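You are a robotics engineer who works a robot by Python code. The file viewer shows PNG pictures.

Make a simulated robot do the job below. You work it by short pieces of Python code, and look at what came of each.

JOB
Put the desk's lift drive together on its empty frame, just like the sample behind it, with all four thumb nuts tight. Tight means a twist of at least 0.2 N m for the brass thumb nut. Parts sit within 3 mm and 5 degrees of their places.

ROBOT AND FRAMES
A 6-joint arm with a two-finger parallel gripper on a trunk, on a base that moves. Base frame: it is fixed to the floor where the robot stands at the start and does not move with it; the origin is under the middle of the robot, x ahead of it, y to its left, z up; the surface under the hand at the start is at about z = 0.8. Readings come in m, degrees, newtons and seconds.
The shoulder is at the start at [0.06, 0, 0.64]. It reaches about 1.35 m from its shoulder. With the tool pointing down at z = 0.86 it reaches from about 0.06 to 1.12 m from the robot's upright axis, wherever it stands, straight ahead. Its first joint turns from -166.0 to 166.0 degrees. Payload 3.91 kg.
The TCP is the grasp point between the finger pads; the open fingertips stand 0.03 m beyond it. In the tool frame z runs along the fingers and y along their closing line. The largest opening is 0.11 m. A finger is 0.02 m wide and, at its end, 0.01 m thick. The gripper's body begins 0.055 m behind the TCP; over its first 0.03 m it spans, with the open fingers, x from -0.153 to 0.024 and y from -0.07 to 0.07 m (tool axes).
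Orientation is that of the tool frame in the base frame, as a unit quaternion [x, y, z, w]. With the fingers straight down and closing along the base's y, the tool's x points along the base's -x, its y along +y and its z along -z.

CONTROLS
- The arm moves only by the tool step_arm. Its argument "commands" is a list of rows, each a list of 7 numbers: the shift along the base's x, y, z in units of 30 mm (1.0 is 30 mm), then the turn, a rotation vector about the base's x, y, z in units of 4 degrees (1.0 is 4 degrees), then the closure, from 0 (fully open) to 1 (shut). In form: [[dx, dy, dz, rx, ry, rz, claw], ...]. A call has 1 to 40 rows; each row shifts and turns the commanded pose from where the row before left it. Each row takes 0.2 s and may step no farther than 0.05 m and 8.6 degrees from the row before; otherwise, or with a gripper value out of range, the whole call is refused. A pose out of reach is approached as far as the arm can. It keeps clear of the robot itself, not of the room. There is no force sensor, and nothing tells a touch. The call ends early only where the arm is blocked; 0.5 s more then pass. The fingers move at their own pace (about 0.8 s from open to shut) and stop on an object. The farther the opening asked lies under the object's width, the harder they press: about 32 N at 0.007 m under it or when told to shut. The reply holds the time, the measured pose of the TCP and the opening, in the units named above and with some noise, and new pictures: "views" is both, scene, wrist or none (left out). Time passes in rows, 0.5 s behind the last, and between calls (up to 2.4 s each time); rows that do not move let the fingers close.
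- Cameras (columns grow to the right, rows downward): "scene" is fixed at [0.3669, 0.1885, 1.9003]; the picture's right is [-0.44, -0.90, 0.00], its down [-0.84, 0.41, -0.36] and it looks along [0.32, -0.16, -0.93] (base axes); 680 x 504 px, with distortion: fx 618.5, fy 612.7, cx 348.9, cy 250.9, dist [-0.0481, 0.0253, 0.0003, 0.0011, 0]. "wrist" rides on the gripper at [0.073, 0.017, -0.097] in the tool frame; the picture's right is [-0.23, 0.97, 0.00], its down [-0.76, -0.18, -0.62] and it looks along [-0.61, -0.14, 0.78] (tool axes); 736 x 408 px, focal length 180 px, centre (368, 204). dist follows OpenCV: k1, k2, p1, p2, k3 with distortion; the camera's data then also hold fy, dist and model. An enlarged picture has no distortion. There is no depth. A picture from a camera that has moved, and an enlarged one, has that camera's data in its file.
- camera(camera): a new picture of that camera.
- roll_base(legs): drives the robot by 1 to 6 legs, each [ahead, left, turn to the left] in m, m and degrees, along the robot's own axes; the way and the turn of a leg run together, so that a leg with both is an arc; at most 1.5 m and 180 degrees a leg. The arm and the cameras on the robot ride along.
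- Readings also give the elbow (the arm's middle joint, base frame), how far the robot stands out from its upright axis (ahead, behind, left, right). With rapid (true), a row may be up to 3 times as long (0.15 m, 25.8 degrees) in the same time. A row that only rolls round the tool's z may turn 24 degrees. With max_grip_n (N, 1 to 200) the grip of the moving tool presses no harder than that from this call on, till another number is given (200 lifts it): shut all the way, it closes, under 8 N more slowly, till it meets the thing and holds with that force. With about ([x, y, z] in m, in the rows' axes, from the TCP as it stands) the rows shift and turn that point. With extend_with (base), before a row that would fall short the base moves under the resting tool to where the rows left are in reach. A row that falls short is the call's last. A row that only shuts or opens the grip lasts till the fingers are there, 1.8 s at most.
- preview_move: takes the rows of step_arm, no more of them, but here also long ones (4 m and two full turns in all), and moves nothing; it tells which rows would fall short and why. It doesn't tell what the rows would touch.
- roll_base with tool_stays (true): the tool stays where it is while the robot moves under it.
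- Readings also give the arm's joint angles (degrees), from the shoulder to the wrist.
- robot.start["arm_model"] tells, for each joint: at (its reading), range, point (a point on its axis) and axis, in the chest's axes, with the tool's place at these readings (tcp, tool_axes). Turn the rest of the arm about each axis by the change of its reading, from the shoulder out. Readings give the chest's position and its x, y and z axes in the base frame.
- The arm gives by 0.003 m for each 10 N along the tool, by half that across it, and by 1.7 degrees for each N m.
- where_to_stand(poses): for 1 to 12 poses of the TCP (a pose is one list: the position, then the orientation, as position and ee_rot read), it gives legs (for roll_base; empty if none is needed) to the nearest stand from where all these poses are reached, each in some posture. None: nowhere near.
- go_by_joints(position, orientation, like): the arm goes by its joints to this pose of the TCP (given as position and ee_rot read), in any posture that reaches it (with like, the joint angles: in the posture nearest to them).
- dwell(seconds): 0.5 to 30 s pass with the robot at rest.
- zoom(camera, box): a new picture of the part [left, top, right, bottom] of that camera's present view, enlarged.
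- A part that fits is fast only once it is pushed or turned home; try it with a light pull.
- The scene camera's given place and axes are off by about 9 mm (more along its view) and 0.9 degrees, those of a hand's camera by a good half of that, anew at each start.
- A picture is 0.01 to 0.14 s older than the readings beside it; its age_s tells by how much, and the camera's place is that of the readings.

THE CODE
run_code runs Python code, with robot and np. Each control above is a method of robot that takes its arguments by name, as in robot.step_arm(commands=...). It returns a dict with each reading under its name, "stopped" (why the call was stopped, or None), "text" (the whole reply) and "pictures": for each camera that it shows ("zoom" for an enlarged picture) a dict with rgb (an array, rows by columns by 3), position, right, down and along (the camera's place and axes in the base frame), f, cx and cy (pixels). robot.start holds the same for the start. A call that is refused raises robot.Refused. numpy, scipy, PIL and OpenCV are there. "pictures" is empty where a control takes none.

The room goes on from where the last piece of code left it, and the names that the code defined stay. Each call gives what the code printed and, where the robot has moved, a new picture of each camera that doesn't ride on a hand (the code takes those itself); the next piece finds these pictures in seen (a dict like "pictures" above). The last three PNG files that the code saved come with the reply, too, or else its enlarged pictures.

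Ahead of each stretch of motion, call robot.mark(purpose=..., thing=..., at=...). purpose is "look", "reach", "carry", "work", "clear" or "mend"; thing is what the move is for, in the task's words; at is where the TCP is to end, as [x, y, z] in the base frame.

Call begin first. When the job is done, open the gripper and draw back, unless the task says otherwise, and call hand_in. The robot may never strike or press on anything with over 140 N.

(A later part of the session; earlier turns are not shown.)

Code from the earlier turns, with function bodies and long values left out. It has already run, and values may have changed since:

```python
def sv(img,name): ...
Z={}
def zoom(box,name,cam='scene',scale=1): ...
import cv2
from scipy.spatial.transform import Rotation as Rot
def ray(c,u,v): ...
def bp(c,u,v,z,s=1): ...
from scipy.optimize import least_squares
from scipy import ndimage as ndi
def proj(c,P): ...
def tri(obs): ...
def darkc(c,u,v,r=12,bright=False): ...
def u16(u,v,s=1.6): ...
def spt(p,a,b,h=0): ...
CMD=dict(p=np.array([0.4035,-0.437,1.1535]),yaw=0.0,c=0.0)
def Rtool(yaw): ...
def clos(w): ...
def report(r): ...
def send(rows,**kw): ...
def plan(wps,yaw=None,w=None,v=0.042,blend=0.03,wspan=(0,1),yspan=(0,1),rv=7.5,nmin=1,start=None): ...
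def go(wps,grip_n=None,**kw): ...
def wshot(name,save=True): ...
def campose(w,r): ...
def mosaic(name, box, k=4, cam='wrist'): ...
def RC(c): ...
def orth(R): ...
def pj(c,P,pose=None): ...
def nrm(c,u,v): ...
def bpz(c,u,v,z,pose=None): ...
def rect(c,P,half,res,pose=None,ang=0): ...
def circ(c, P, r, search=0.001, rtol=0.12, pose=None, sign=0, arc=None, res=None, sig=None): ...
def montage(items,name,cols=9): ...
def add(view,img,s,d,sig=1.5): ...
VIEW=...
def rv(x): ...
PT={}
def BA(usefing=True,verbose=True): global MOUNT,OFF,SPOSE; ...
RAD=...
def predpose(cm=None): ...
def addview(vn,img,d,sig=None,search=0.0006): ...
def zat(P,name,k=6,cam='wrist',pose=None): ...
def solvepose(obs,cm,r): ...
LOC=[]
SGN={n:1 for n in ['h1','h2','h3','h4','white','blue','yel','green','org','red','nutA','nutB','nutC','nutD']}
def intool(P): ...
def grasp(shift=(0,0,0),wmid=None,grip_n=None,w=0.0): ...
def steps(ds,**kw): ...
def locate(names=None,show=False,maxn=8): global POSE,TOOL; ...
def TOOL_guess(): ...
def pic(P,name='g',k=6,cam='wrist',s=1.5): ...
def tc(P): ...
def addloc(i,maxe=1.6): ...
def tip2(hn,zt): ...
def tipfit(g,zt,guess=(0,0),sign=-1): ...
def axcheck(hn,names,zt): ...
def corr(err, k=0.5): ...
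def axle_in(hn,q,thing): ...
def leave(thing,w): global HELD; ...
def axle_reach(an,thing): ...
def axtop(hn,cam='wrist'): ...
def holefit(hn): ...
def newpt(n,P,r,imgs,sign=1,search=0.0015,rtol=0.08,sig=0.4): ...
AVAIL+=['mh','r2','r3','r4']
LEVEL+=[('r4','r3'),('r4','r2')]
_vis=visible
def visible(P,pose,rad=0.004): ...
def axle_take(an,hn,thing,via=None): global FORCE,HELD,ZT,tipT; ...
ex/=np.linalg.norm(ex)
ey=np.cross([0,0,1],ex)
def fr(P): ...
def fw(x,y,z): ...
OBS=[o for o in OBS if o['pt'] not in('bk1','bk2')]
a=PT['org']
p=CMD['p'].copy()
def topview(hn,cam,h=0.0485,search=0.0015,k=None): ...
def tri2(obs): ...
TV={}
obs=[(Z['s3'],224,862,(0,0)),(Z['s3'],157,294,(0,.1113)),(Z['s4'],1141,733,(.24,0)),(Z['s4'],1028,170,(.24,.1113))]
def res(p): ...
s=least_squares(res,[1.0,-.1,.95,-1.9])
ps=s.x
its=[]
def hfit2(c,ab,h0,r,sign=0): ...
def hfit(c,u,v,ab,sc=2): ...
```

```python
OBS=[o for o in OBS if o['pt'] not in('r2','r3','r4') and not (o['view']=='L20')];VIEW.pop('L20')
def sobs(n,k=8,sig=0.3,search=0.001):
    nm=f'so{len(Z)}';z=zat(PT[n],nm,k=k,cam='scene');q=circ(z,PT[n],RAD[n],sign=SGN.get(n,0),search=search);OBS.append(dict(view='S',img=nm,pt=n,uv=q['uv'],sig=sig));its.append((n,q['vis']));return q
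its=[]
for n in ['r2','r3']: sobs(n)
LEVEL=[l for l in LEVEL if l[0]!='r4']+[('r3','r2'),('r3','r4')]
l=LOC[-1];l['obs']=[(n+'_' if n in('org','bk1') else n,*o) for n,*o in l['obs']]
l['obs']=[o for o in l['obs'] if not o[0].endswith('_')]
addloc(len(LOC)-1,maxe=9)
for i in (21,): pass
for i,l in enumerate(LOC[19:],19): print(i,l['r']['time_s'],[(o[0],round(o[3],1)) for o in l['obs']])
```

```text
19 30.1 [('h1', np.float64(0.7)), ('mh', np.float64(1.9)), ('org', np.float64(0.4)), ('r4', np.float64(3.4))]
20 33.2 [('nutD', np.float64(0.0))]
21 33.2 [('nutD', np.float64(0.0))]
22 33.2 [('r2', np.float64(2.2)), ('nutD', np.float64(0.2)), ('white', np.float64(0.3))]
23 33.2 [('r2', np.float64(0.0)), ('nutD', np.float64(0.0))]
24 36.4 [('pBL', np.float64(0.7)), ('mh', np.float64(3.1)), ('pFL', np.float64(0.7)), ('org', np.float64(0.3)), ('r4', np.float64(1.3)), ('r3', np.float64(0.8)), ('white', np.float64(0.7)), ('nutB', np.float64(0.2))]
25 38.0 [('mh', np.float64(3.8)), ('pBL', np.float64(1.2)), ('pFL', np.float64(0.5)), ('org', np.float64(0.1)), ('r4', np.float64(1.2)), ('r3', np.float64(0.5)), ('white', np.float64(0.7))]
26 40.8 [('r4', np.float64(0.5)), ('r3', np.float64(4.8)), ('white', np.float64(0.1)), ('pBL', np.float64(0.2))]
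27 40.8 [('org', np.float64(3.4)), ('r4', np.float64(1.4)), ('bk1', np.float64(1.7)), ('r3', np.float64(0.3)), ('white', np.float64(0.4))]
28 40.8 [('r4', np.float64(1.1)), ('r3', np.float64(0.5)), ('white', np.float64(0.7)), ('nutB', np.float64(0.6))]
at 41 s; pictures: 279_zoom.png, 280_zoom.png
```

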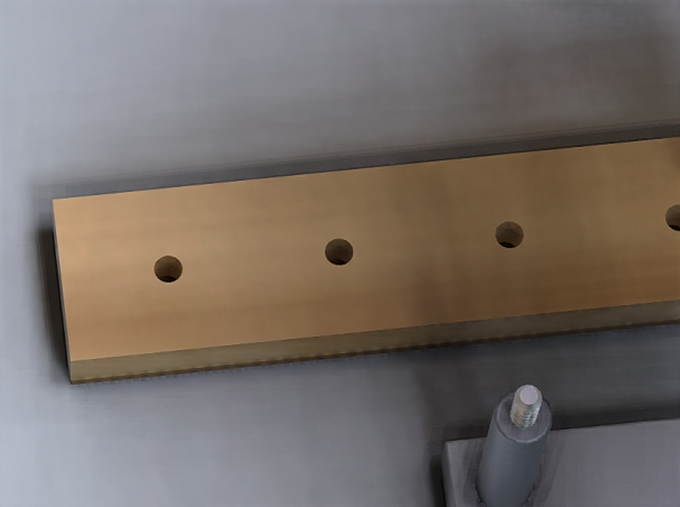

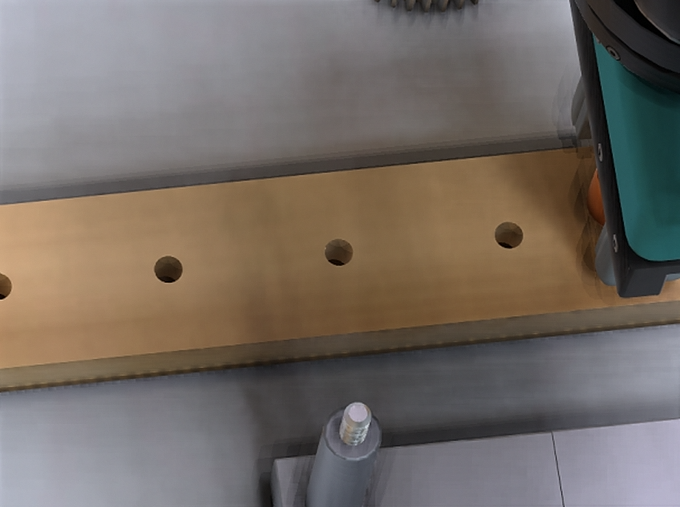

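```python
PT['r1']=PT['r2']+(PT['r2']-PT['r3']);RAD['r1']=.0033;SGN['r1']=1
sobs('r4');sobs('r1');LEVEL.append(('r3','r1'));AVAIL.append('r1')
for i in (24,25):
    LOC[i]['obs']=[o for o in LOC[i]['obs'] if o[0] not in('mh','pBL','pFL')];addloc(i,maxe=9)
# the orange spacer as seen now
z=zat(PT['org'],'orgnow',pose=POSE);q=circ(z,PT['org'],.0033,sign=1,search=0.0015,pose=POSE);OBS.append(dict(view='L28',img='orgnow',pt='org',uv=q['uv'],sig=0.4))
BA(True,False)
for n in ['r1','r2','r3','r4','org','white','nutB','h1']: print(n,fr(PT[n]))
print([(o['view'],o['pt'],o['e'].round(1)) for o in OBS if o['view'] in('L24','L25','L28','L19') or o['pt'][0]=='r'])
```

```text
rms px 0.38995911108349696 worst [('wa', 'pFR', array([2.4, 1.2])), ('wa', 'pFL', array([0.6, 2.5])), ('wa', 'pBL', array([-0.2,  2.3])), ('wa', 'pBR', array([1.5, 1.7])), ('m3', 'cFL', array([-1.4,  0.4]))]
scene [-2.2931  3.0012 -4.2386] [0.3598 0.5932 0.2428]
mount [-3.072   4.0414  2.5532] [0.128  0.0249 0.4918] off [-0.4027  1.7438  2.291 ]
w0 [ 0.7445 -1.2877 -1.1847] [ 0.0832  0.0287 -0.0178]
w1 [-0.1266 -0.4845 -2.2035] [ 0.0657 -0.2058 -0.0386]
w2 [-0.7438  0.0147 -2.0892] [ 0.1515 -0.0112  0.1075]
w3 [0.0706 0.0493 1.825 ] [ 0.0105 -0.168  -0.0711]
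L0 [-0.9693  0.2437  1.077 ] [ 0.0481 -0.0556 -0.0524]
L3 [-0.4053  0.0839 -0.0953] [-0.0417  0.0418 -0.0215]
L7 [0.6477 0.1005 0.2044] [-0.0893  0.0838  0.0033]
L9 [0.7458 0.9635 1.1274] [0.1493 0.2029 0.0101]
L19 [-0.3626  0.3831  4.4126] [ 0.0313 -0.0355 -0.0421]
L28 [ 0.3618 -1.6268 -1.109 ] [0.0851 0.1113 0.0086]
L24 [ 0.0632  0.6774 -1.3623] [-0.0711  0.1806  0.0316]
L25 [-0.1263  0.5889  1.6656] [ 0.0801 -0.0039  0.0227]
fing [array([1. , 1.1]), array([0.4, 0.8]), array([1.3, 0.5]), array([1.5, 0.8]), array([ 0.8, -0.3]), array([ 0.7, -5.2]), array([-0.8,  0.4])]
r1 [-59.3099 159.3206   1.7264]
r2 [-19.2648 159.3578   1.7264]
r3 [ 20.833  159.4879   1.7264]
r4 [ 60.9472 159.6201   1.7605]
org [ 87.3799 165.245   20.8347]
white [ 56.3717 254.5498   2.0206]
nutB [180.8101 343.5911  -2.7386]
h1 [71.9112 62.0028  0.0175]
[('S', 'red', array([ 0.1, -0. ])), ('w0', 'red', array([ 0.1, -0. ])), ('w1', 'red', array([ 0., -0.])), ('w2', 'red', array([ 0.1, -0. ])), ('L19', 'h1', array([-0.1, -0.1])), ('L19', 'mh', array([-0. ,  0.5])), ('L19', 'org', array([0., 0.])), ('S', 'r2', array([-0.,  0.])), ('S', 'r3', array([ 0. , -0.1])), ('L28', 'r4', array([-0. , -0.1])), ('L28', 'r3', array([-0., -0.])), ('L28', 'white', array([-0.1,  0. ])), ('L28', 'nutB', array([-0., -0.])), ('S', 'r4', array([0.4, 0. ])), ('S', 'r1', array([-0.,  0.])), ('L24', 'org', array([0.1, 0. ])), ('L24', 'r4', array([ 0. , -0.1])), ('L24', 'r3', array([-0.,  0.])), ('L24', 'white', array([-0.1, -0.1])), ('L24', 'nutB', array([0. , 0.1])), ('L25', 'org', array([-0. ,  0.1])), ('L25', 'r4', array([-0., -0.])), ('L25', 'r3', array([ 0., -0.])), ('L25', 'white', array([-0. , -0.1])), ('L28', 'org', array([0.3, 0.2]))]
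at 41 s; pictures: 281_zoom.png, 282_zoom.png, 283_zoom.png
```

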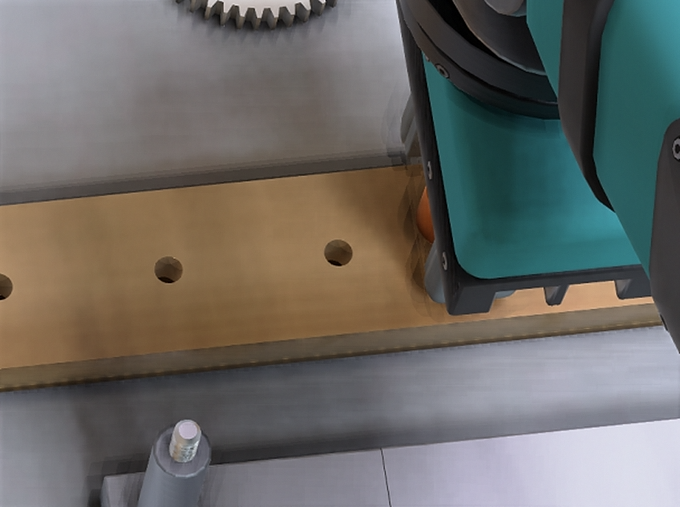

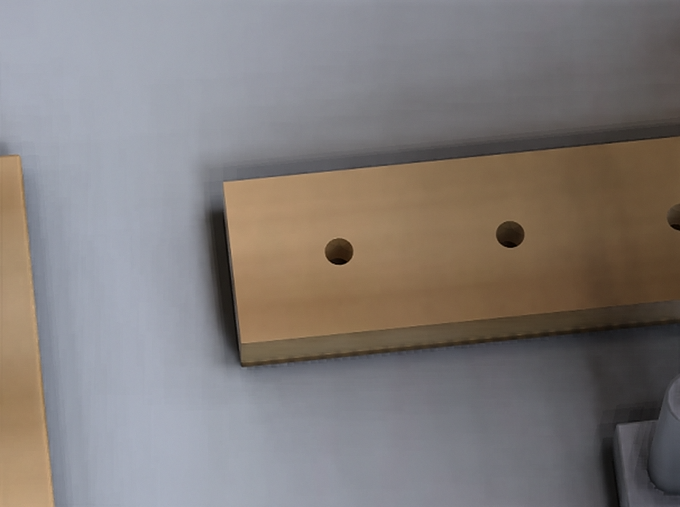

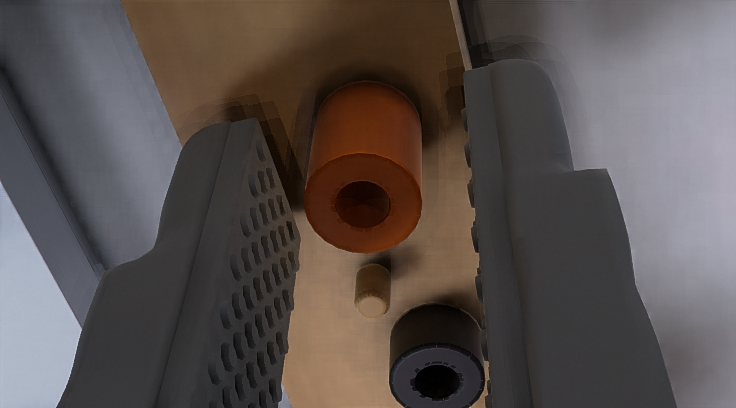

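```python
ex=(PT['cFR']-PT['cFL']);ex[2]=0;ex/=np.linalg.norm(ex);ey=np.cross([0,0,1],ex);ZP=PT['h1'][2]
PT['bk1']=fw(125.45,166.2,11.8);PT['bk2']=fw(203.1,153.75,11.8);PT['mot']=fw(167.5,157.2,45)
for hn in ['h1','h2']:
    z,uv=TV[hn][0];z['pose']=SPOSE;PT['t'+hn[1]]=bpz(z,*uv,ZP+0.049);print(hn,(PT['t'+hn[1]]-PT[hn])*1000)
AVAIL+=['bk1','bk2']
def heldfit(zt,r=0.0033,guess=(0,0),sign=1,search=0.002,name='hf',k=6,rtol=0.04):
    P=TOOL[0]+TOOL[1]@np.array([guess[0],guess[1],zt]);z=zat(P,name,pose=POSE,k=k)
    q=circ(z,P,r,search=search,sign=sign,rtol=rtol,pose=POSE)
    sv(np.hstack([z['rgb'],cv2.resize(q['vis'],(408,408),interpolation=cv2.INTER_CUBIC)]),name+'.png')
    return intool(q['P']),q
def take(n,wmid,wlo,whi,grip_n=200,r=0.0033,sign=1):
    global HT
    if n in AVAIL: AVAIL.remove(n)
    t=intool(PT[n]);d=TOOL[1][:,1]*t[1]*0.8;d[2]=0
    rr=grasp(d if np.linalg.norm(d)>0.0008 else np.zeros(3),wmid=wmid,grip_n=grip_n)
    assert wlo<rr['opening']<whi,'bad grip'
    locate();t=intool(PT[n]);HT,q=heldfit(t[2],r=r,guess=(t[0],0),sign=sign);print('held top in tool',HT*1000,'was',t*1000,'r',q['r'])
def carry_to(target,hgt,gap,zc,thing,lift=0.012,v=0.04,final=None):
    # target: point that the held part's axis is to hang over; hgt: from its top face to its underside
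    e=tc(target+[0,0,gap+hgt]-Rtool(CMD['yaw'])@HT);p=CMD['p'].copy()
    robot.mark(purpose='carry',thing=thing,at=list(final if final is not None else e+OFF))
    zc=zc+hgt+HT[2]-OFF[2]
    rows=plan([p+[0,0,lift]],v=0.012);st=dict(p=p+[0,0,lift],yaw=CMD['yaw'],c=CMD['c'])
    rows+=plan([[p[0],p[1],zc],[e[0],e[1],zc],e],start=st,blend=0.018,v=v)
    return send(rows)
def hover(target,hgt,r=0.0033,sign=1,names=None):
    global HT
    locate(names);t,q=heldfit(HT[2],r=r,guess=HT[:2],sign=sign,search=0.001);print('held top in tool',t*1000,'r',q['r']);HT=t
    B=TOOL[0]+TOOL[1]@(HT+[0,0,hgt]);e=(B-target)*1000;print('underside - target',e);return e
locate();take('org',0.021,0.010,0.0145);HELD=(0.007,HT[2],HT[2]+0.019)
carry_to(PT['t2'],0.019,0.004,ZP+0.066,'orange spacer',final=[*PT['h2'][:2],ZP+0.019+HT[2]])
e=hover(PT['t2'],0.019)
```

```text
h1 [-0.5282  0.1304 49.    ]
h2 [-0.1795 -0.0077 48.9874]
tool [ 0.6551 -0.1423  0.8519] dev mm [ 0.28 -1.71 -1.34] deg [ 0.2  -0.03  0.03] sd [0.1  0.12 0.11] res {'bk1': 0.8, 'r4': 0.3, 'r3': 0.2, 'white': 0.3}
t 41.9 pos [ 0.6558 -0.1393  0.853 ] d(mm) [1.3 2.7 2.1] rot err [ 0.13 -0.19 -0.  ] open 0.0129 q [13.4, 3.6, 0.0, 109.1, 0.2, 66.9, 96.8]  
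tool [ 0.6539 -0.1414  0.852 ] dev mm [-0.15 -1.08 -1.2 ] deg [-0.02 -0.13 -0.01] sd [0.12 0.11 0.21] res {'r4': 0.3, 'r3': 0.2, 'white': 0.1}
held top in tool [ 1.515  -0.185  16.7698] was [ 1.6358  0.36   16.7702] r 0.0033901647663867216
t 44.2 pos [ 0.5384 -0.116   0.9014] d(mm) [-1.2  3.6  1. ] rot err [-0.1   0.35 -0.  ] open 0.0129 q [13.5, -8.7, 0.0, 116.6, -0.2, 72.2, 96.8]  
tool [ 0.5388 -0.1163  0.9005] dev mm [-0.41  1.54 -2.23] deg [-0.22  0.18  0.  ] sd [0.09 0.12 0.2 ] res {'bk1': 1.0, 'r4': 0.3, 'bk2': 0.4, 'white': 0.1, 'nutB': 0.1}
held top in tool [ 1.5121 -0.1506 16.7697] r 0.0033970620907901954
underside - target [-0.4929  0.8909  1.2632]
at 44 s; pictures: scene, hf.png
```

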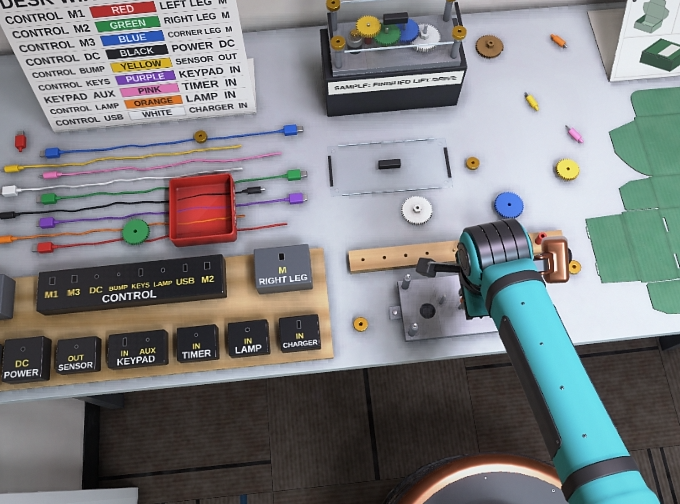

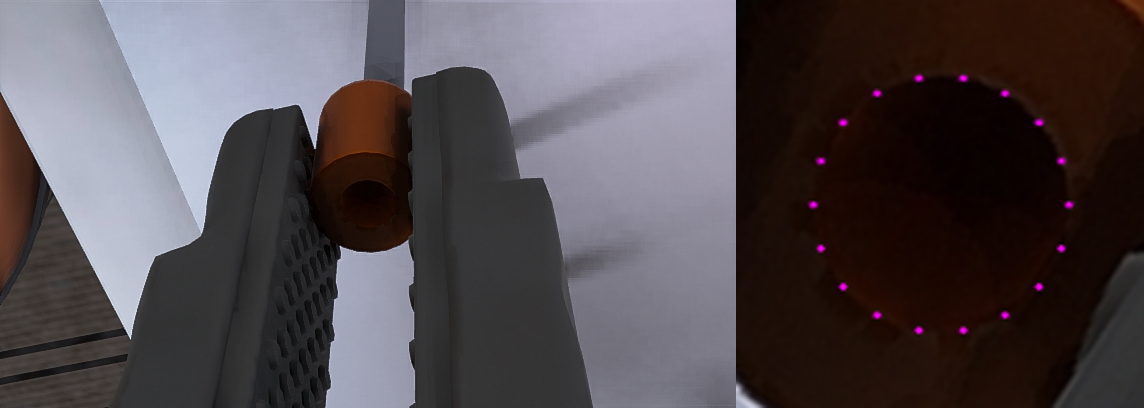

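```python
BIAS=np.array([0,0.0005,-0.0005])
def start_on(e,target,hgt,depth=5,k=0.4,**kw):
    c=corr(e,k);g=e[2]
    ds=[(c[0],c[1],-max(0,g-2.5)*0.6),(0,0,-max(0,g-2.5)*0.4)];rest=g+depth+sum(d[2] for d in ds)
    ds+=[(0,0,-rest*f) for f in (0.25,0.33,0.42)]
    steps(ds);return hover(target,hgt,**kw)
e=start_on(e,PT['t2'],0.019)
```

```text
t 45.6 pos [ 0.5409 -0.1178  0.8961] d(mm) [1.  2.2 1.9] rot err [-0.1   0.35 -0.  ] open 0.0129 q [13.7, -8.4, 0.0, 117.0, -0.2, 71.6, 96.5]  
tool [ 0.5391 -0.1182  0.8963] dev mm [-0.33  0.12 -0.16] deg [-0.24  0.09 -0.  ] sd [0.09 0.12 0.19] res {'bk1': 1.1, 'r4': 0.3, 'bk2': 0.4, 'white': 0.1, 'nutB': 0.1}
held top in tool [ 1.6024 -0.1218 16.7693] r 0.0033070176798674264
underside - target [-0.0456 -0.939  -2.9261]
at 46 s; pictures: scene, hf.png
```

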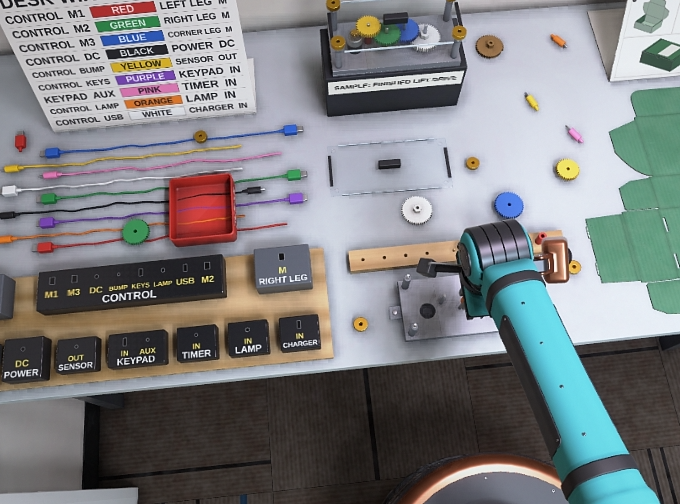

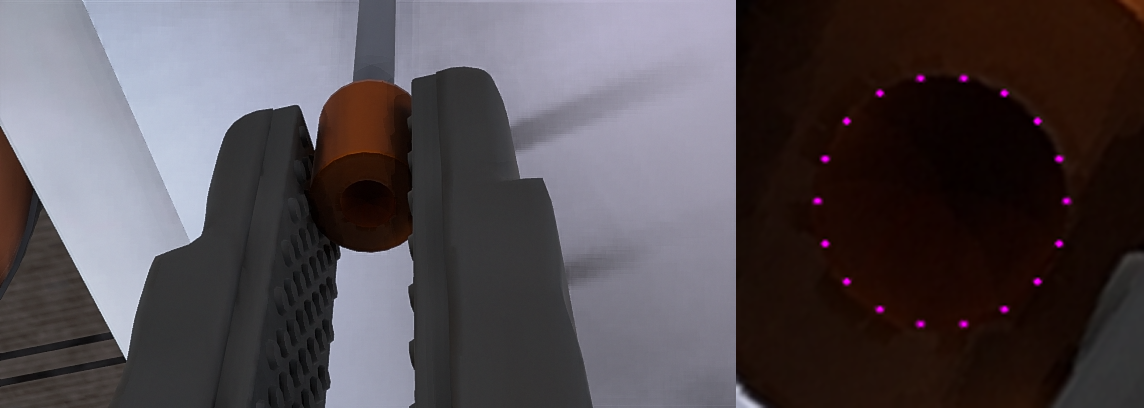

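```python
def slide(e,target,zend,hgt,v=0.012,over=0.0003,**kw):
    # e: present offset from the axle's top; zend: height that the underside is to reach
    D=(target[2]+e[2]/1000)-zend+over
    hole=PT['h'+[k for k in '1234' if PT.get('t'+k) is target][0]]
    lat=(hole-target)[:2]-e[:2]/1000*0.8
    p=CMD['p'].copy()
    go([p+[lat[0],lat[1],-min(0.01,D/2)],p+[lat[0],lat[1],-D]],v=v,blend=0.003,nmin=3)
    e=hover(np.r_[hole[:2],zend],hgt,**kw);return e
e=slide(e,PT['t2'],ZP,0.019)
```

```text
t 46.9 pos [ 0.5387 -0.1167  0.85  ] d(mm) [-1.4  2.6  2.2] rot err [-0.13  0.19 -0.  ] open 0.0129 q [13.6, -7.2, 0.0, 120.8, -0.2, 66.4, 96.7]  
tool [ 0.5387 -0.1178  0.8495] dev mm [-1.   -0.3  -0.57] deg [-0.09  0.05  0.18] sd [0.2  0.26 0.42] res {'bk1': 0.1, 'r4': 0.1}
held top in tool [ 1.458  -0.1372 16.7696] r 0.003204024598159995
underside - target [-0.7263 -0.6545 -0.7071]
at 47 s; pictures: scene, hf.png
```

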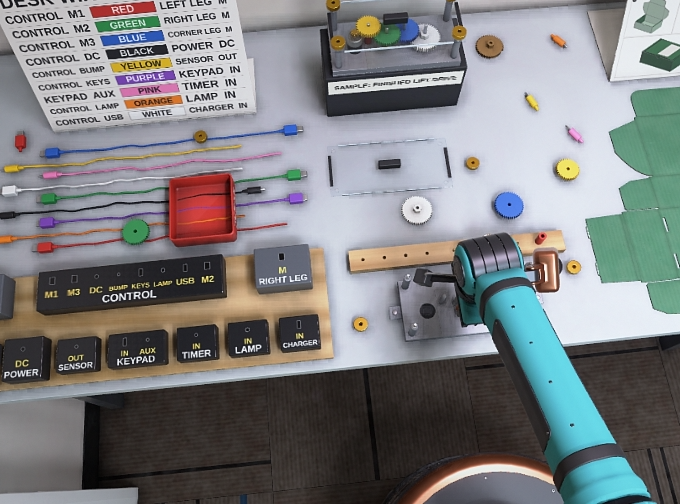

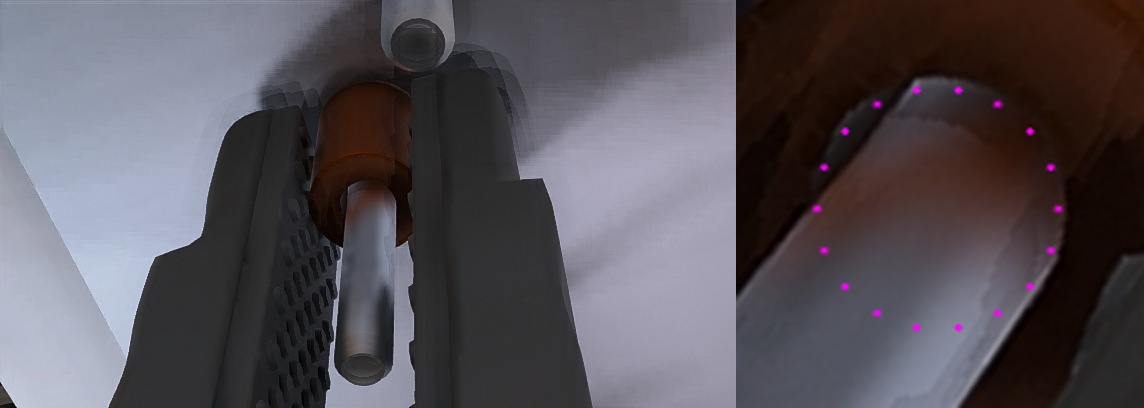

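```python
def reach(n,ztip,thing,w=None,off=(0,0,0),zc=0.915,v=0.04,yaw=None,blend=0.02,**kw):
    a=PT[n]+np.array(off);p=CMD['p'].copy()
    robot.mark(purpose='reach',thing=thing,at=[a[0],a[1],ztip+0.03])
    e=tc([a[0],a[1],ztip+0.03])
    rows=plan([[p[0],p[1],zc],[e[0],e[1],zc],e+[0,0,0.006]],blend=blend,v=v,w=w,yaw=yaw,**kw)
    rows+=[[0,0,-0.006/0.03*f,0,0,0,rows[-1][6]] for f in (0.65,0.35)]
    send(rows)
    locate();print('top in tool',intool(PT[n])*1000,'tips above plate',(TOOL[0][2]-0.03-ZP)*1000)
    pic(PT[n],k=4,s=1.3)
leave('orange spacer',0.026)
AVAIL.remove('bk1')
reach('bk1',ZP+0.0055,'black spacer',off=ex*0.0018)
its=[]
for hn in ['h2','h3','h4']:
    zs,qs=topview(hn,'scene');print(hn,'scene',(qs['P']-PT[hn])*1000)
montage(its,'mont.png')
```

```text
t 47.5 pos [ 0.5377 -0.1163  0.8489] d(mm) [-2.4  3.   1.1] rot err [-0.1   0.35 -0.  ] open 0.0261 q [13.6, -7.1, 0.0, 121.0, -0.1, 66.2, 96.7]  
t 49.9 pos [ 0.642  -0.1766  0.8483] d(mm) [-0.5  3.3  0.2] rot err [-0.04  0.25 -0.  ] open 0.0261 q [16.9, 3.6, 0.0, 109.5, -0.1, 66.9, 93.3]  
tool [ 0.641  -0.1781  0.8477] dev mm [-1.09  0.06 -2.73] deg [-0.11 -0.03  0.  ] sd [0.13 0.05 0.3 ] res {'r4': 0.3, 'white': 0.3, 'nutB': 0.3}
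top in tool [ 2.6277  0.8479 21.4799] tips above plate 3.265599089088189
h2 scene [-0.4756  0.1289 48.9874]
h3 scene [-0.4975 -0.047  48.5   ]
h4 scene [-0.5134  0.4428 48.5   ]
at 50 s; pictures: scene, g.png, mont.png
```

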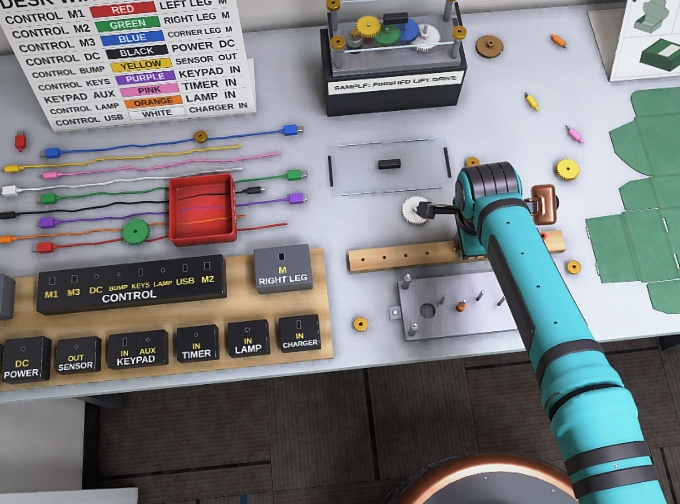

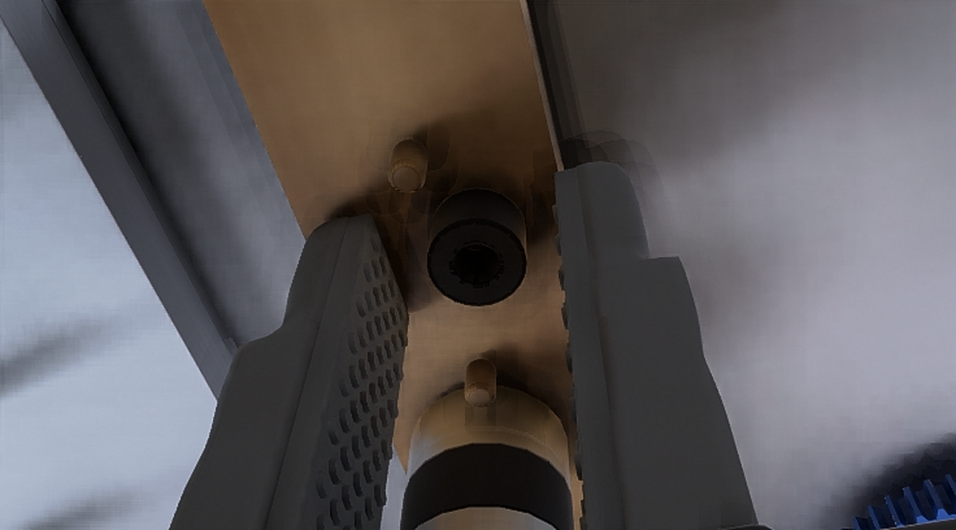

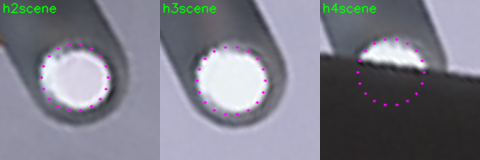

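```python
BIAS=np.array([-0.0003,0.0003,-0.0015])
PT['t3']=PT['h3']+[-0.0003,0.0,0.049]
def gam(z): 
    z['rgb']=(255*(z['rgb']/255.)**0.5).astype(np.uint8);return z
def heldfit(zt,r=0.0033,guess=(0,0),sign=1,search=0.002,name='hf',k=6,rtol=0.04,arc=None):
    P=TOOL[0]+TOOL[1]@np.array([guess[0],guess[1],zt]);z=gam(zat(P,name,pose=POSE,k=k))
    q=circ(z,P,r,search=search,sign=sign,rtol=rtol,pose=POSE,arc=arc)
    sv(np.hstack([z['rgb'],cv2.resize(q['vis'],(408,408),interpolation=cv2.INTER_CUBIC)]),name+'.png')
    return intool(q['P']),q
take('bk1',0.021,0.010,0.0145);HELD=(0.007,HT[2],HT[2]+0.010)
carry_to(PT['t3'],0.010,0.005,ZP+0.066,'black spacer',final=[*PT['h3'][:2],ZP+0.010+HT[2]])
e=hover(PT['t3'],0.010)
```

```text
t 50.4 pos [ 0.6419 -0.1767  0.8486] d(mm) [-0.6  3.2  0.5] rot err [-0.01  0.41 -0.  ] open 0.0125 q [17.0, 3.7, 0.0, 109.4, -0.1, 67.0, 93.3]  
tool [ 0.6412 -0.1785  0.8479] dev mm [-0.93 -0.32 -2.56] deg [-0.05 -0.01  0.01] sd [0.12 0.05 0.29] res {'r4': 0.3, 'white': 0.4, 'nutB': 0.3}
held top in tool [ 2.785  -0.2364 21.6547] was [ 2.9034  0.5767 21.6548] r 0.003322048124808885
t 52.4 pos [ 0.5383 -0.1579  0.8997] d(mm) [-1.1 -0.3  0.4] rot err [-0.04  0.25 -0.  ] open 0.0125 q [18.2, -7.6, 0.0, 115.8, -0.1, 71.8, 92.0]  
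tool [ 0.5386 -0.1586  0.8992] dev mm [-0.39 -2.67 -2.37] deg [ 0.03 -0.   -0.04] sd [0.25 0.57 0.77] res {'bk2': 0.1, 'blue': 0.2, 'nutB': 0.1}
held top in tool [ 2.0298 -0.2116 21.6543] r 0.003322155203710069
underside - target [-0.3201 -3.6699  4.1275]
at 52 s; pictures: scene, hf.png
```

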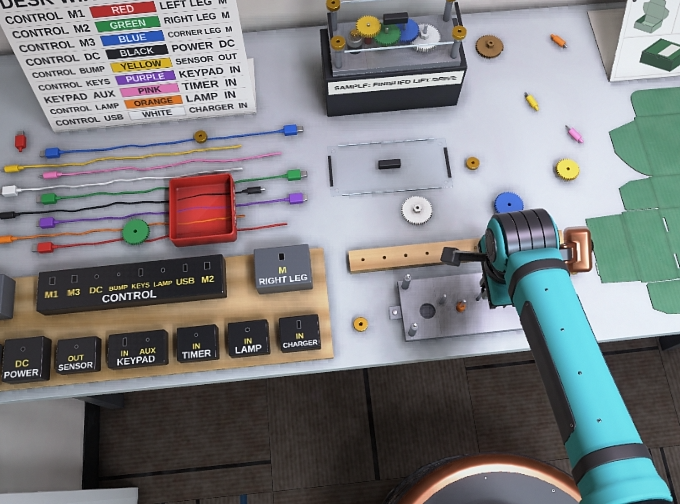

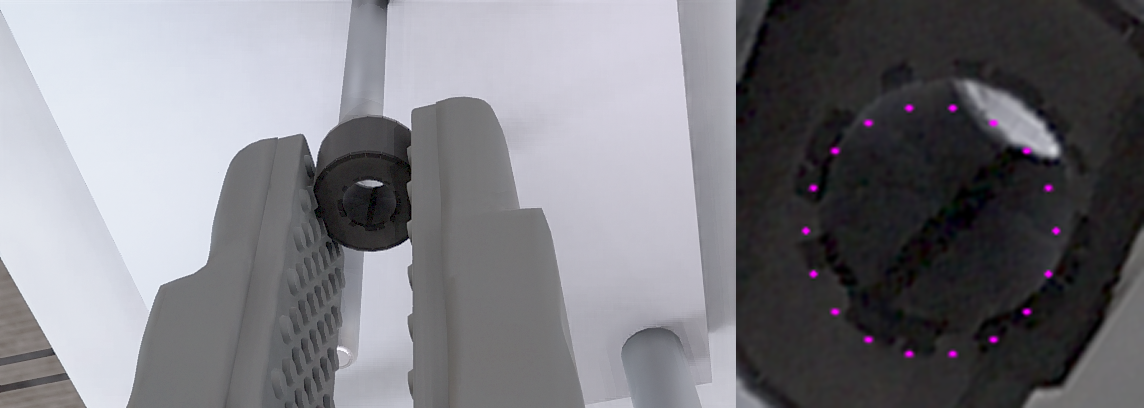

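```python
def edgepts(c,pose,A,B,n=40,rng=5.0,minc=2.0):
    g=c.setdefault('gs',ndi.gaussian_filter(c['rgb'].astype(float),(0.8,0.8,0)))
    out=[];H,W=g.shape[:2]
    for t in np.linspace(0.03,0.97,n):
        P=A+(B-A)*t
        if (P-pose[0])@pose[1][:,2]<0.03: continue
        uv=pj(c,P,pose)[0];d=pj(c,P+(B-A)*1e-3,pose)[0]-uv;d/=np.linalg.norm(d);nn=np.array([-d[1],d[0]])
        if not(12<uv[0]<W-12 and 12<uv[1]<H-12) or not _vis(P,pose,0.002): continue
        s=np.arange(-rng-1,rng+1.01,0.25)
        pts=uv+s[:,None,None]*nn+np.arange(-3,4)[None,:,None]*d
        pr=np.stack([ndi.map_coordinates(g[...,k],[pts[...,1],pts[...,0]],order=1).mean(1) for k in range(3)],1)
        e=np.linalg.norm(pr[4:]-pr[:-4],axis=1)/np.sqrt(3);ss=s[2:-2];i=np.argmax(e)
        if i in(0,len(e)-1) or e[i]<minc: continue
        dn=e[i-1]-2*e[i]+e[i+1];o=ss[i]+(0.25*0.5*(e[i-1]-e[i+1])/dn if dn<0 else 0)
        out.append((P,uv+o*nn,nn,o))
    return out
# check the edges' places in the views that are already fitted
LINES=dict(front=((0,0,0),(240,0,0)),back=((0,111.2,0),(240,111.2,0)),left=((0,0,0),(0,111.2,0)),right=((240,0,0),(240,111.2,0)),
 rackF=((-80,139.5,1.75),(320,139.5,1.75)),rackB=((-80,179.5,1.75),(320,179.5,1.75)))
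for img in ['m2','m1','m3','f2','fl','r1','r2']:
    c=Z[img]
    if img in('f2','fl','r1','r2'): c['pose']=SPOSE
    _v=_vis
    if img[0]!='m' or 1: _vis=lambda *a:True
    o=[]
    for k,(A,B) in LINES.items():
        E=edgepts(c,c['pose'],fw(*A),fw(*B),rng=4)
        if len(E)>4:
            Q=np.array([fr(bpz(c,*e[1],e[0][2])) for e in E]);ax=0 if k in('left','right') else 1
            o.append(f"{k} {np.median(Q[:,ax]):.2f} ({np.median(np.abs(Q[:,ax]-np.median(Q[:,ax]))):.2f},{len(E)})")
    _vis=_v;print(img,o)
```

```text
m2 ['front -0.24 (0.11,36)', 'back 111.60 (0.16,39)', 'left -0.44 (0.04,40)', 'right 240.05 (0.20,31)', 'rackF 139.85 (0.12,37)', 'rackB 179.94 (0.16,36)']
m1 ['front -0.27 (0.04,19)', 'back 111.55 (0.21,38)', 'left -0.14 (0.00,5)', 'right 239.90 (0.05,40)', 'rackF 139.90 (0.13,40)', 'rackB 180.03 (0.20,37)']
m3 ['front -0.40 (0.06,29)', 'back 111.51 (0.23,32)', 'left -0.01 (0.03,29)', 'rackF 139.68 (0.09,26)', 'rackB 179.81 (0.03,13)']
f2 ['front -0.25 (0.04,17)', 'back 111.70 (0.15,25)', 'right 239.92 (0.04,37)', 'rackF 140.06 (0.05,19)']
fl ['front -0.17 (0.03,11)', 'back 111.27 (0.09,14)', 'left -0.05 (0.03,40)']
r1 ['back 111.61 (0.17,30)', 'right 239.90 (0.02,15)', 'rackF 140.00 (0.08,24)', 'rackB 180.04 (0.12,23)']
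r2 ['back 111.19 (0.16,17)', 'left -0.09 (0.06,7)', 'rackF 139.74 (0.07,19)', 'rackB 179.81 (0.09,19)']
at 52 s; pictures: none, as the robot has not moved
```

```python
LINES['seam']=((63.6,0,0),(63.6,111.2,0))
_v=_vis;_vis=lambda *a:True
LW={}
for k,(A,B) in LINES.items():
    if k=='seam': continue
    Q=[]
    for img in ['m2','m1','m3','f2','fl','r1','r2','f1']:
        c=Z[img]
        if img=='f1':c['pose']=SPOSE
        Q+=[fr(bpz(c,*e[1],e[0][2])) for e in edgepts(c,c['pose'],fw(*A),fw(*B),rng=4)]
    Q=np.array(Q);ax=0 if k in('left','right') else 1
    s=least_squares(lambda p:(p[0]+p[1]*Q[:,1-ax]-Q[:,ax])/0.1,[A[ax],0],loss='cauchy')
    A=list(A);B=list(B);A[ax]=s.x[0]+s.x[1]*A[1-ax];B[ax]=s.x[0]+s.x[1]*B[1-ax];print(k,np.round(A,2),np.round(B,2));LW[k]=(fw(*A),fw(*B))
_vis=_v
def solvepose2(obs,lo,x0):
    Rt0=Rtool(CMD['yaw']);p0=CMD['p']+OFF
    def mk(x):
        Rt=rv(x[3:])@Rt0;tt=p0+x[:3];return (tt+Rt@MOUNT[0],Rt@MOUNT[1]),(tt,Rt)
    def lres(ps): return [((pj(c,P,ps)-uv)*nn).sum(1) for c,P,uv,nn in lo]
    def res(x):
        ps,tl=mk(x)
        return np.concatenate([(pj(c,P,ps)[0]-uv)/sg for c,P,uv,sg in obs]+[l/0.8 for l in lres(ps)]+[x[:3]/0.003,x[3:]/0.003])
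    s=least_squares(res,x0,loss='cauchy',f_scale=1.5,x_scale=0.001)
    cov=np.linalg.inv(s.jac.T@s.jac);ps=mk(s.x)[0]
    return (*mk(s.x),s.x,[np.linalg.norm(pj(c,P,ps)[0]-uv) for c,P,uv,sg in obs],np.sqrt(np.diag(cov)),lres(ps))
locate0=locate
import io,contextlib
def locate(names=None,show=False,lines=True):
    global POSE,TOOL
    try:
        with contextlib.redirect_stdout(io.StringIO()): locate0(names,show)
        obs=[(c,PT[n],uv,0.5) for n,c,uv,e in LOC[-1]['obs']];nm=[o[0] for o in LOC[-1]['obs']]
    except Exception as ex_:
        print('no circles',ex_);obs=[];nm=[];POSE=predpose();TOOL=(CMD['p']+OFF,Rtool(CMD['yaw']))
    x=np.r_[TOOL[0]-CMD['p']-OFF,Rot.from_matrix(TOOL[1]@Rtool(CMD['yaw']).T).as_rotvec()];pose=POSE;lo=[];ln=[]
    if lines:
        c=mosaic('lm',[170,0,620,260],k=3)
        for rng in (6,2.5):
            lo=[];ln=[]
            for k,(A,B) in LW.items():
                E=edgepts(c,pose,A,B,rng=rng,n=50 if k[:4]=='rack' else 30 if k in('front','back') else 16)
                if len(E)>=4: lo.append((c,*[np.array([e[i] for e in E]) for i in range(3)]));ln.append(k)
            pose,tool,x,e,sd,lr=solvepose2(obs,lo,x)
    else: pose,tool,x,e,sd,lr=solvepose2(obs,lo,x)
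    POSE,TOOL=pose,tool
    if lines: c['pose']=pose
    print('tool',tool[0],'dev',(x[:3]*1000).round(2),'deg',np.degrees(x[3:]).round(2),'sd',(sd[:3]*1000).round(2),dict(zip(nm,np.round(e,1).tolist())),{k:(len(l),round(float(np.median(np.abs(l))),1)) for k,l in zip(ln,lr)})
HT=np.array([0.002785,-0.000236,0.0216547])
def hover(target,hgt,r=0.0033,sign=1,names=None,fit=True,arc=None,use=True):
    global HT
    locate(names)
    if fit:
        t,q=heldfit(HT[2],r=r,guess=HT[:2],sign=sign,search=0.001,arc=arc,rtol=0.02);print('held top in tool',t*1000,'before',HT*1000,'r',q['r'])
        if use: HT=t
    B=TOOL[0]+TOOL[1]@(HT+[0,0,hgt]);e=(B-target)*1000;print('underside - target',e);return e
e=hover(PT['t3'],0.010,r=0.007,arc=(200,290),use=False)
```

```text
front [ 0.   -0.29  0.  ] [240.    -0.26   0.  ]
back [  0.  111.1   0. ] [240.   112.02   0.  ]
left [0.03 0.   0.  ] [ -0.12 111.2    0.  ]
right [239.96   0.     0.  ] [239.89 111.2    0.  ]
rackF [-80.   139.59   1.75] [320.   140.19   1.75]
rackB [-80.   179.65   1.75] [320.   180.32   1.75]
tool [ 0.5385 -0.1588  0.8991] dev [-0.43 -2.95 -2.51] deg [ 0.08 -0.05 -0.02] sd [0.11 0.24 0.11] {'bk2': 0.2, 'blue': 0.0, 'nutB': 0.1} {'front': (19, 0.4), 'back': (24, 0.3), 'rackF': (27, 0.2), 'rackB': (23, 0.1)}
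held top in tool [ 2.5169 -0.1508 21.6543] before [ 2.785  -0.236  21.6547] r 0.006859988452931061
underside - target [-0.1069 -3.2085  3.9942]
at 52 s; pictures: hf.png
```

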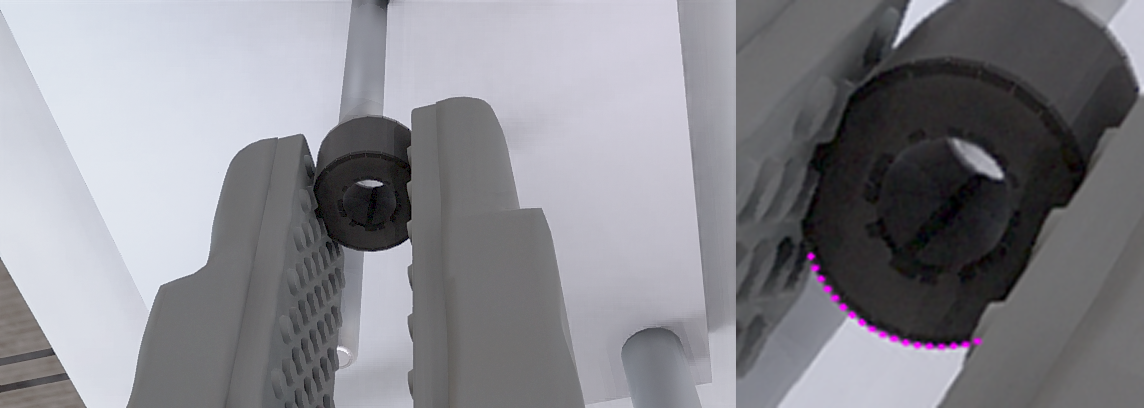

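```python
LW['back']=(fw(66,111.6,0),fw(240,111.8,0));LW['front']=(fw(66,-0.28,0),fw(240,-0.26,0))
def dwell(s):
    r=robot.dwell(seconds=s);CMD['r']=r;report(r);return r
HT=np.array([0.00268,-0.0002,0.0216547])
dwell(1.0)
e=hover(PT['t3'],0.010,fit=False)
```

```text
t 53.4 pos [ 0.5384 -0.1578  0.8993] d(mm) [-1.  -0.2 -0. ] rot err [-0.04  0.25 -0.  ] open 0.0124 q [18.2, -7.5, 0.0, 115.8, -0.1, 71.7, 92.0]  
tool [ 0.5386 -0.1585  0.8989] dev [-0.33 -2.63 -2.68] deg [ 0.    0.01 -0.04] sd [0.12 0.27 0.1 ] {'bk2': 0.4, 'blue': 0.2, 'nutB': 0.2} {'front': (19, 0.1), 'back': (30, 0.2), 'rackF': (27, 0.3), 'rackB': (22, 0.1)}
underside - target [-0.0311 -3.0453  3.8157]
at 53 s; pictures: scene, 348_zoom.png, 349_zoom.png, 350_zoom.png
```

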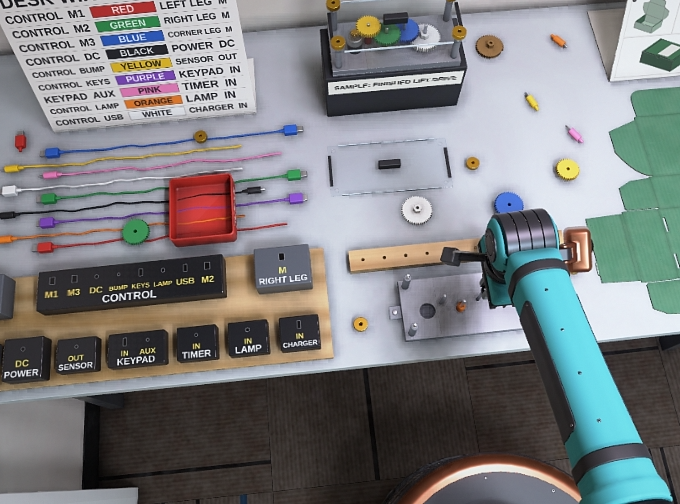

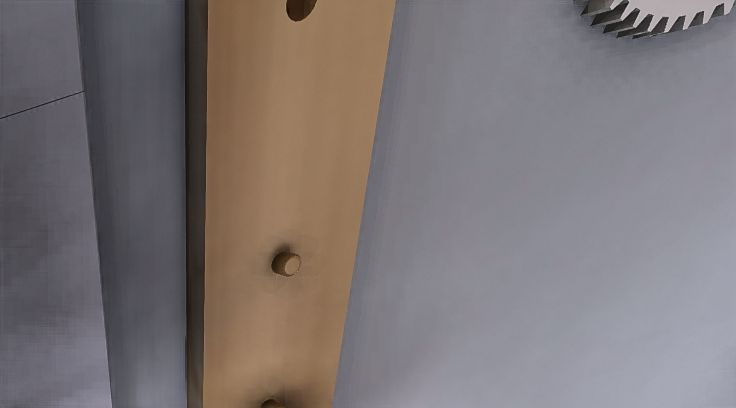

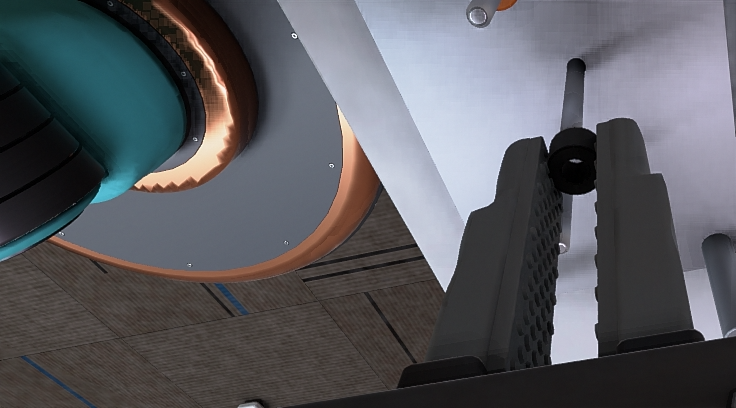

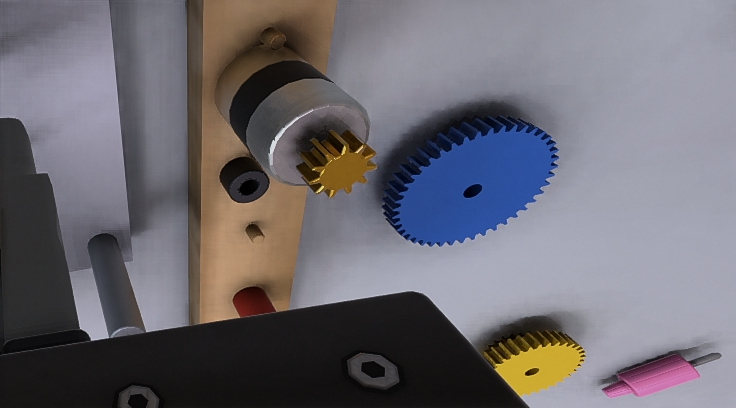

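```python
def trim(e,gap,k=0.4):
    c=corr(e,k);dz=-(e[2]-gap)
    return steps([(c[0]*0.6,c[1]*0.6,dz*0.6),(c[0]*0.4,c[1]*0.4,dz*0.4)])
DEV0=np.array([-0.2,0.2])
trim(e,2.3,k=0.35)
e=hover(PT['t3'],0.010,fit=False)
pic(PT['t3'],k=6,s=1)
```

```text
t 54.1 pos [ 0.5383 -0.1542  0.8994] d(mm) [-1.   1.4  1.6] rot err [-0.04  0.25 -0.  ] open 0.0124 q [17.8, -7.7, 0.0, 116.0, -0.1, 71.7, 92.5]  
tool [ 0.5385 -0.155   0.8986] dev [-0.47 -1.17 -1.52] deg [-0.03  0.02 -0.03] sd [0.12 0.28 0.1 ] {'bk2': 0.5, 'blue': 0.2, 'nutB': 0.2} {'front': (18, 0.1), 'back': (30, 0.2), 'rackF': (27, 0.3), 'rackB': (22, 0.1)}
underside - target [-0.1972  0.4534  3.4657]
at 54 s; pictures: scene, g.png
```

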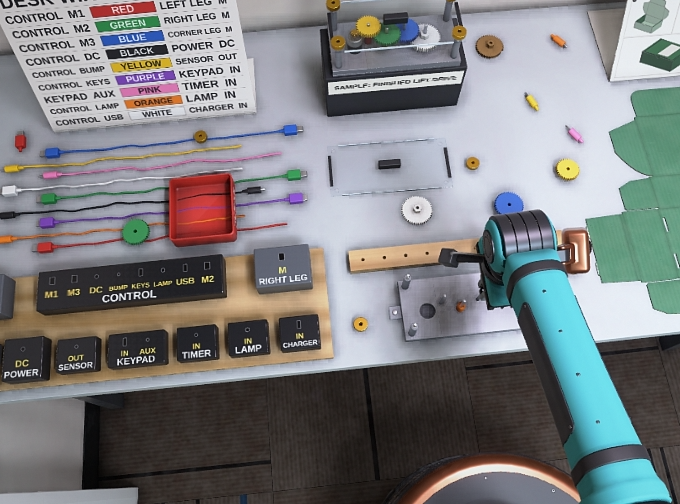

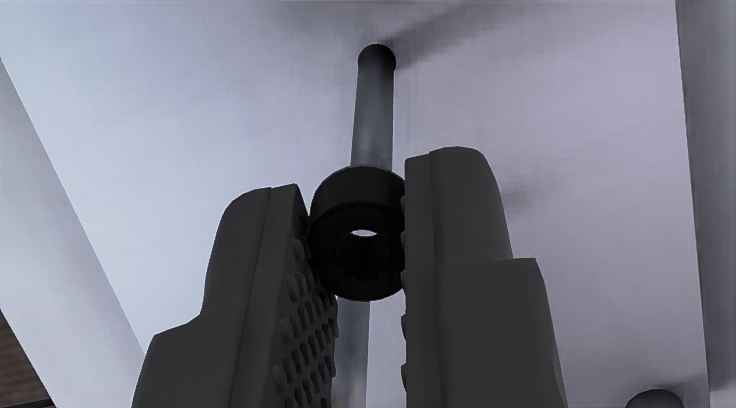

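```python
e=start_on(e,PT['t3'],0.010,k=0.45,fit=False)
pic(PT['t3'],k=6,s=1)
```

```text
t 55.4 pos [ 0.5374 -0.154   0.8923] d(mm) [-2.   2.6  3. ] rot err [-0.04  0.25 -0.  ] open 0.0124 q [17.9, -7.5, 0.0, 116.6, -0.1, 71.0, 92.4]  
tool [ 0.5376 -0.1551  0.8919] dev [-1.41 -0.25  0.33] deg [ 0.    0.05 -0.05] sd [0.12 0.27 0.09] {'bk2': 0.5, 'blue': 0.2, 'nutB': 0.2} {'front': (18, 0.1), 'back': (30, 0.2), 'rackF': (26, 0.3), 'rackB': (21, 0.1)}
underside - target [-1.0762  0.3216 -3.1538]
at 55 s; pictures: scene, g.png
```

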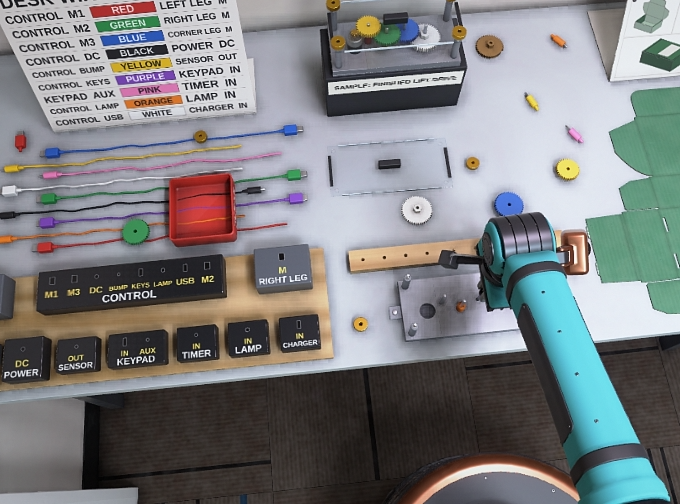

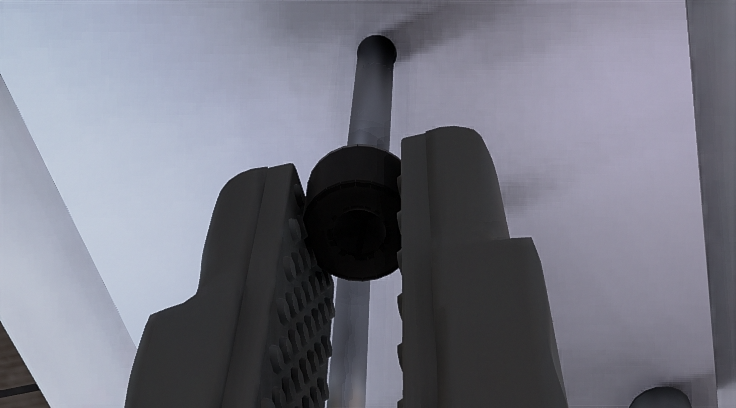

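```python
e=slide(e,PT['t3'],ZP,0.010,over=0.0,fit=False)
pic(PT['h3']+[0,0,0.02],k=4,s=1.3)
```

```text
t 56.6 pos [ 0.5393 -0.1555  0.8476] d(mm) [-1.3  1.4  4.1] rot err [-0.04  0.25 -0.  ] open 0.0124 q [17.9, -6.0, 0.0, 120.1, -0.1, 66.0, 92.4]  
tool [ 0.5402 -0.1552  0.8458] dev [-0.  0. -0.] deg [0. 0. 0.] sd [1.45 2.84 1.47] {} {'back': (14, 2.7), 'rackF': (18, 1.4), 'rackB': (13, 0.5)}
underside - target [ 1.2206  0.3133 -0.3276]
at 57 s; pictures: scene, g.png
```

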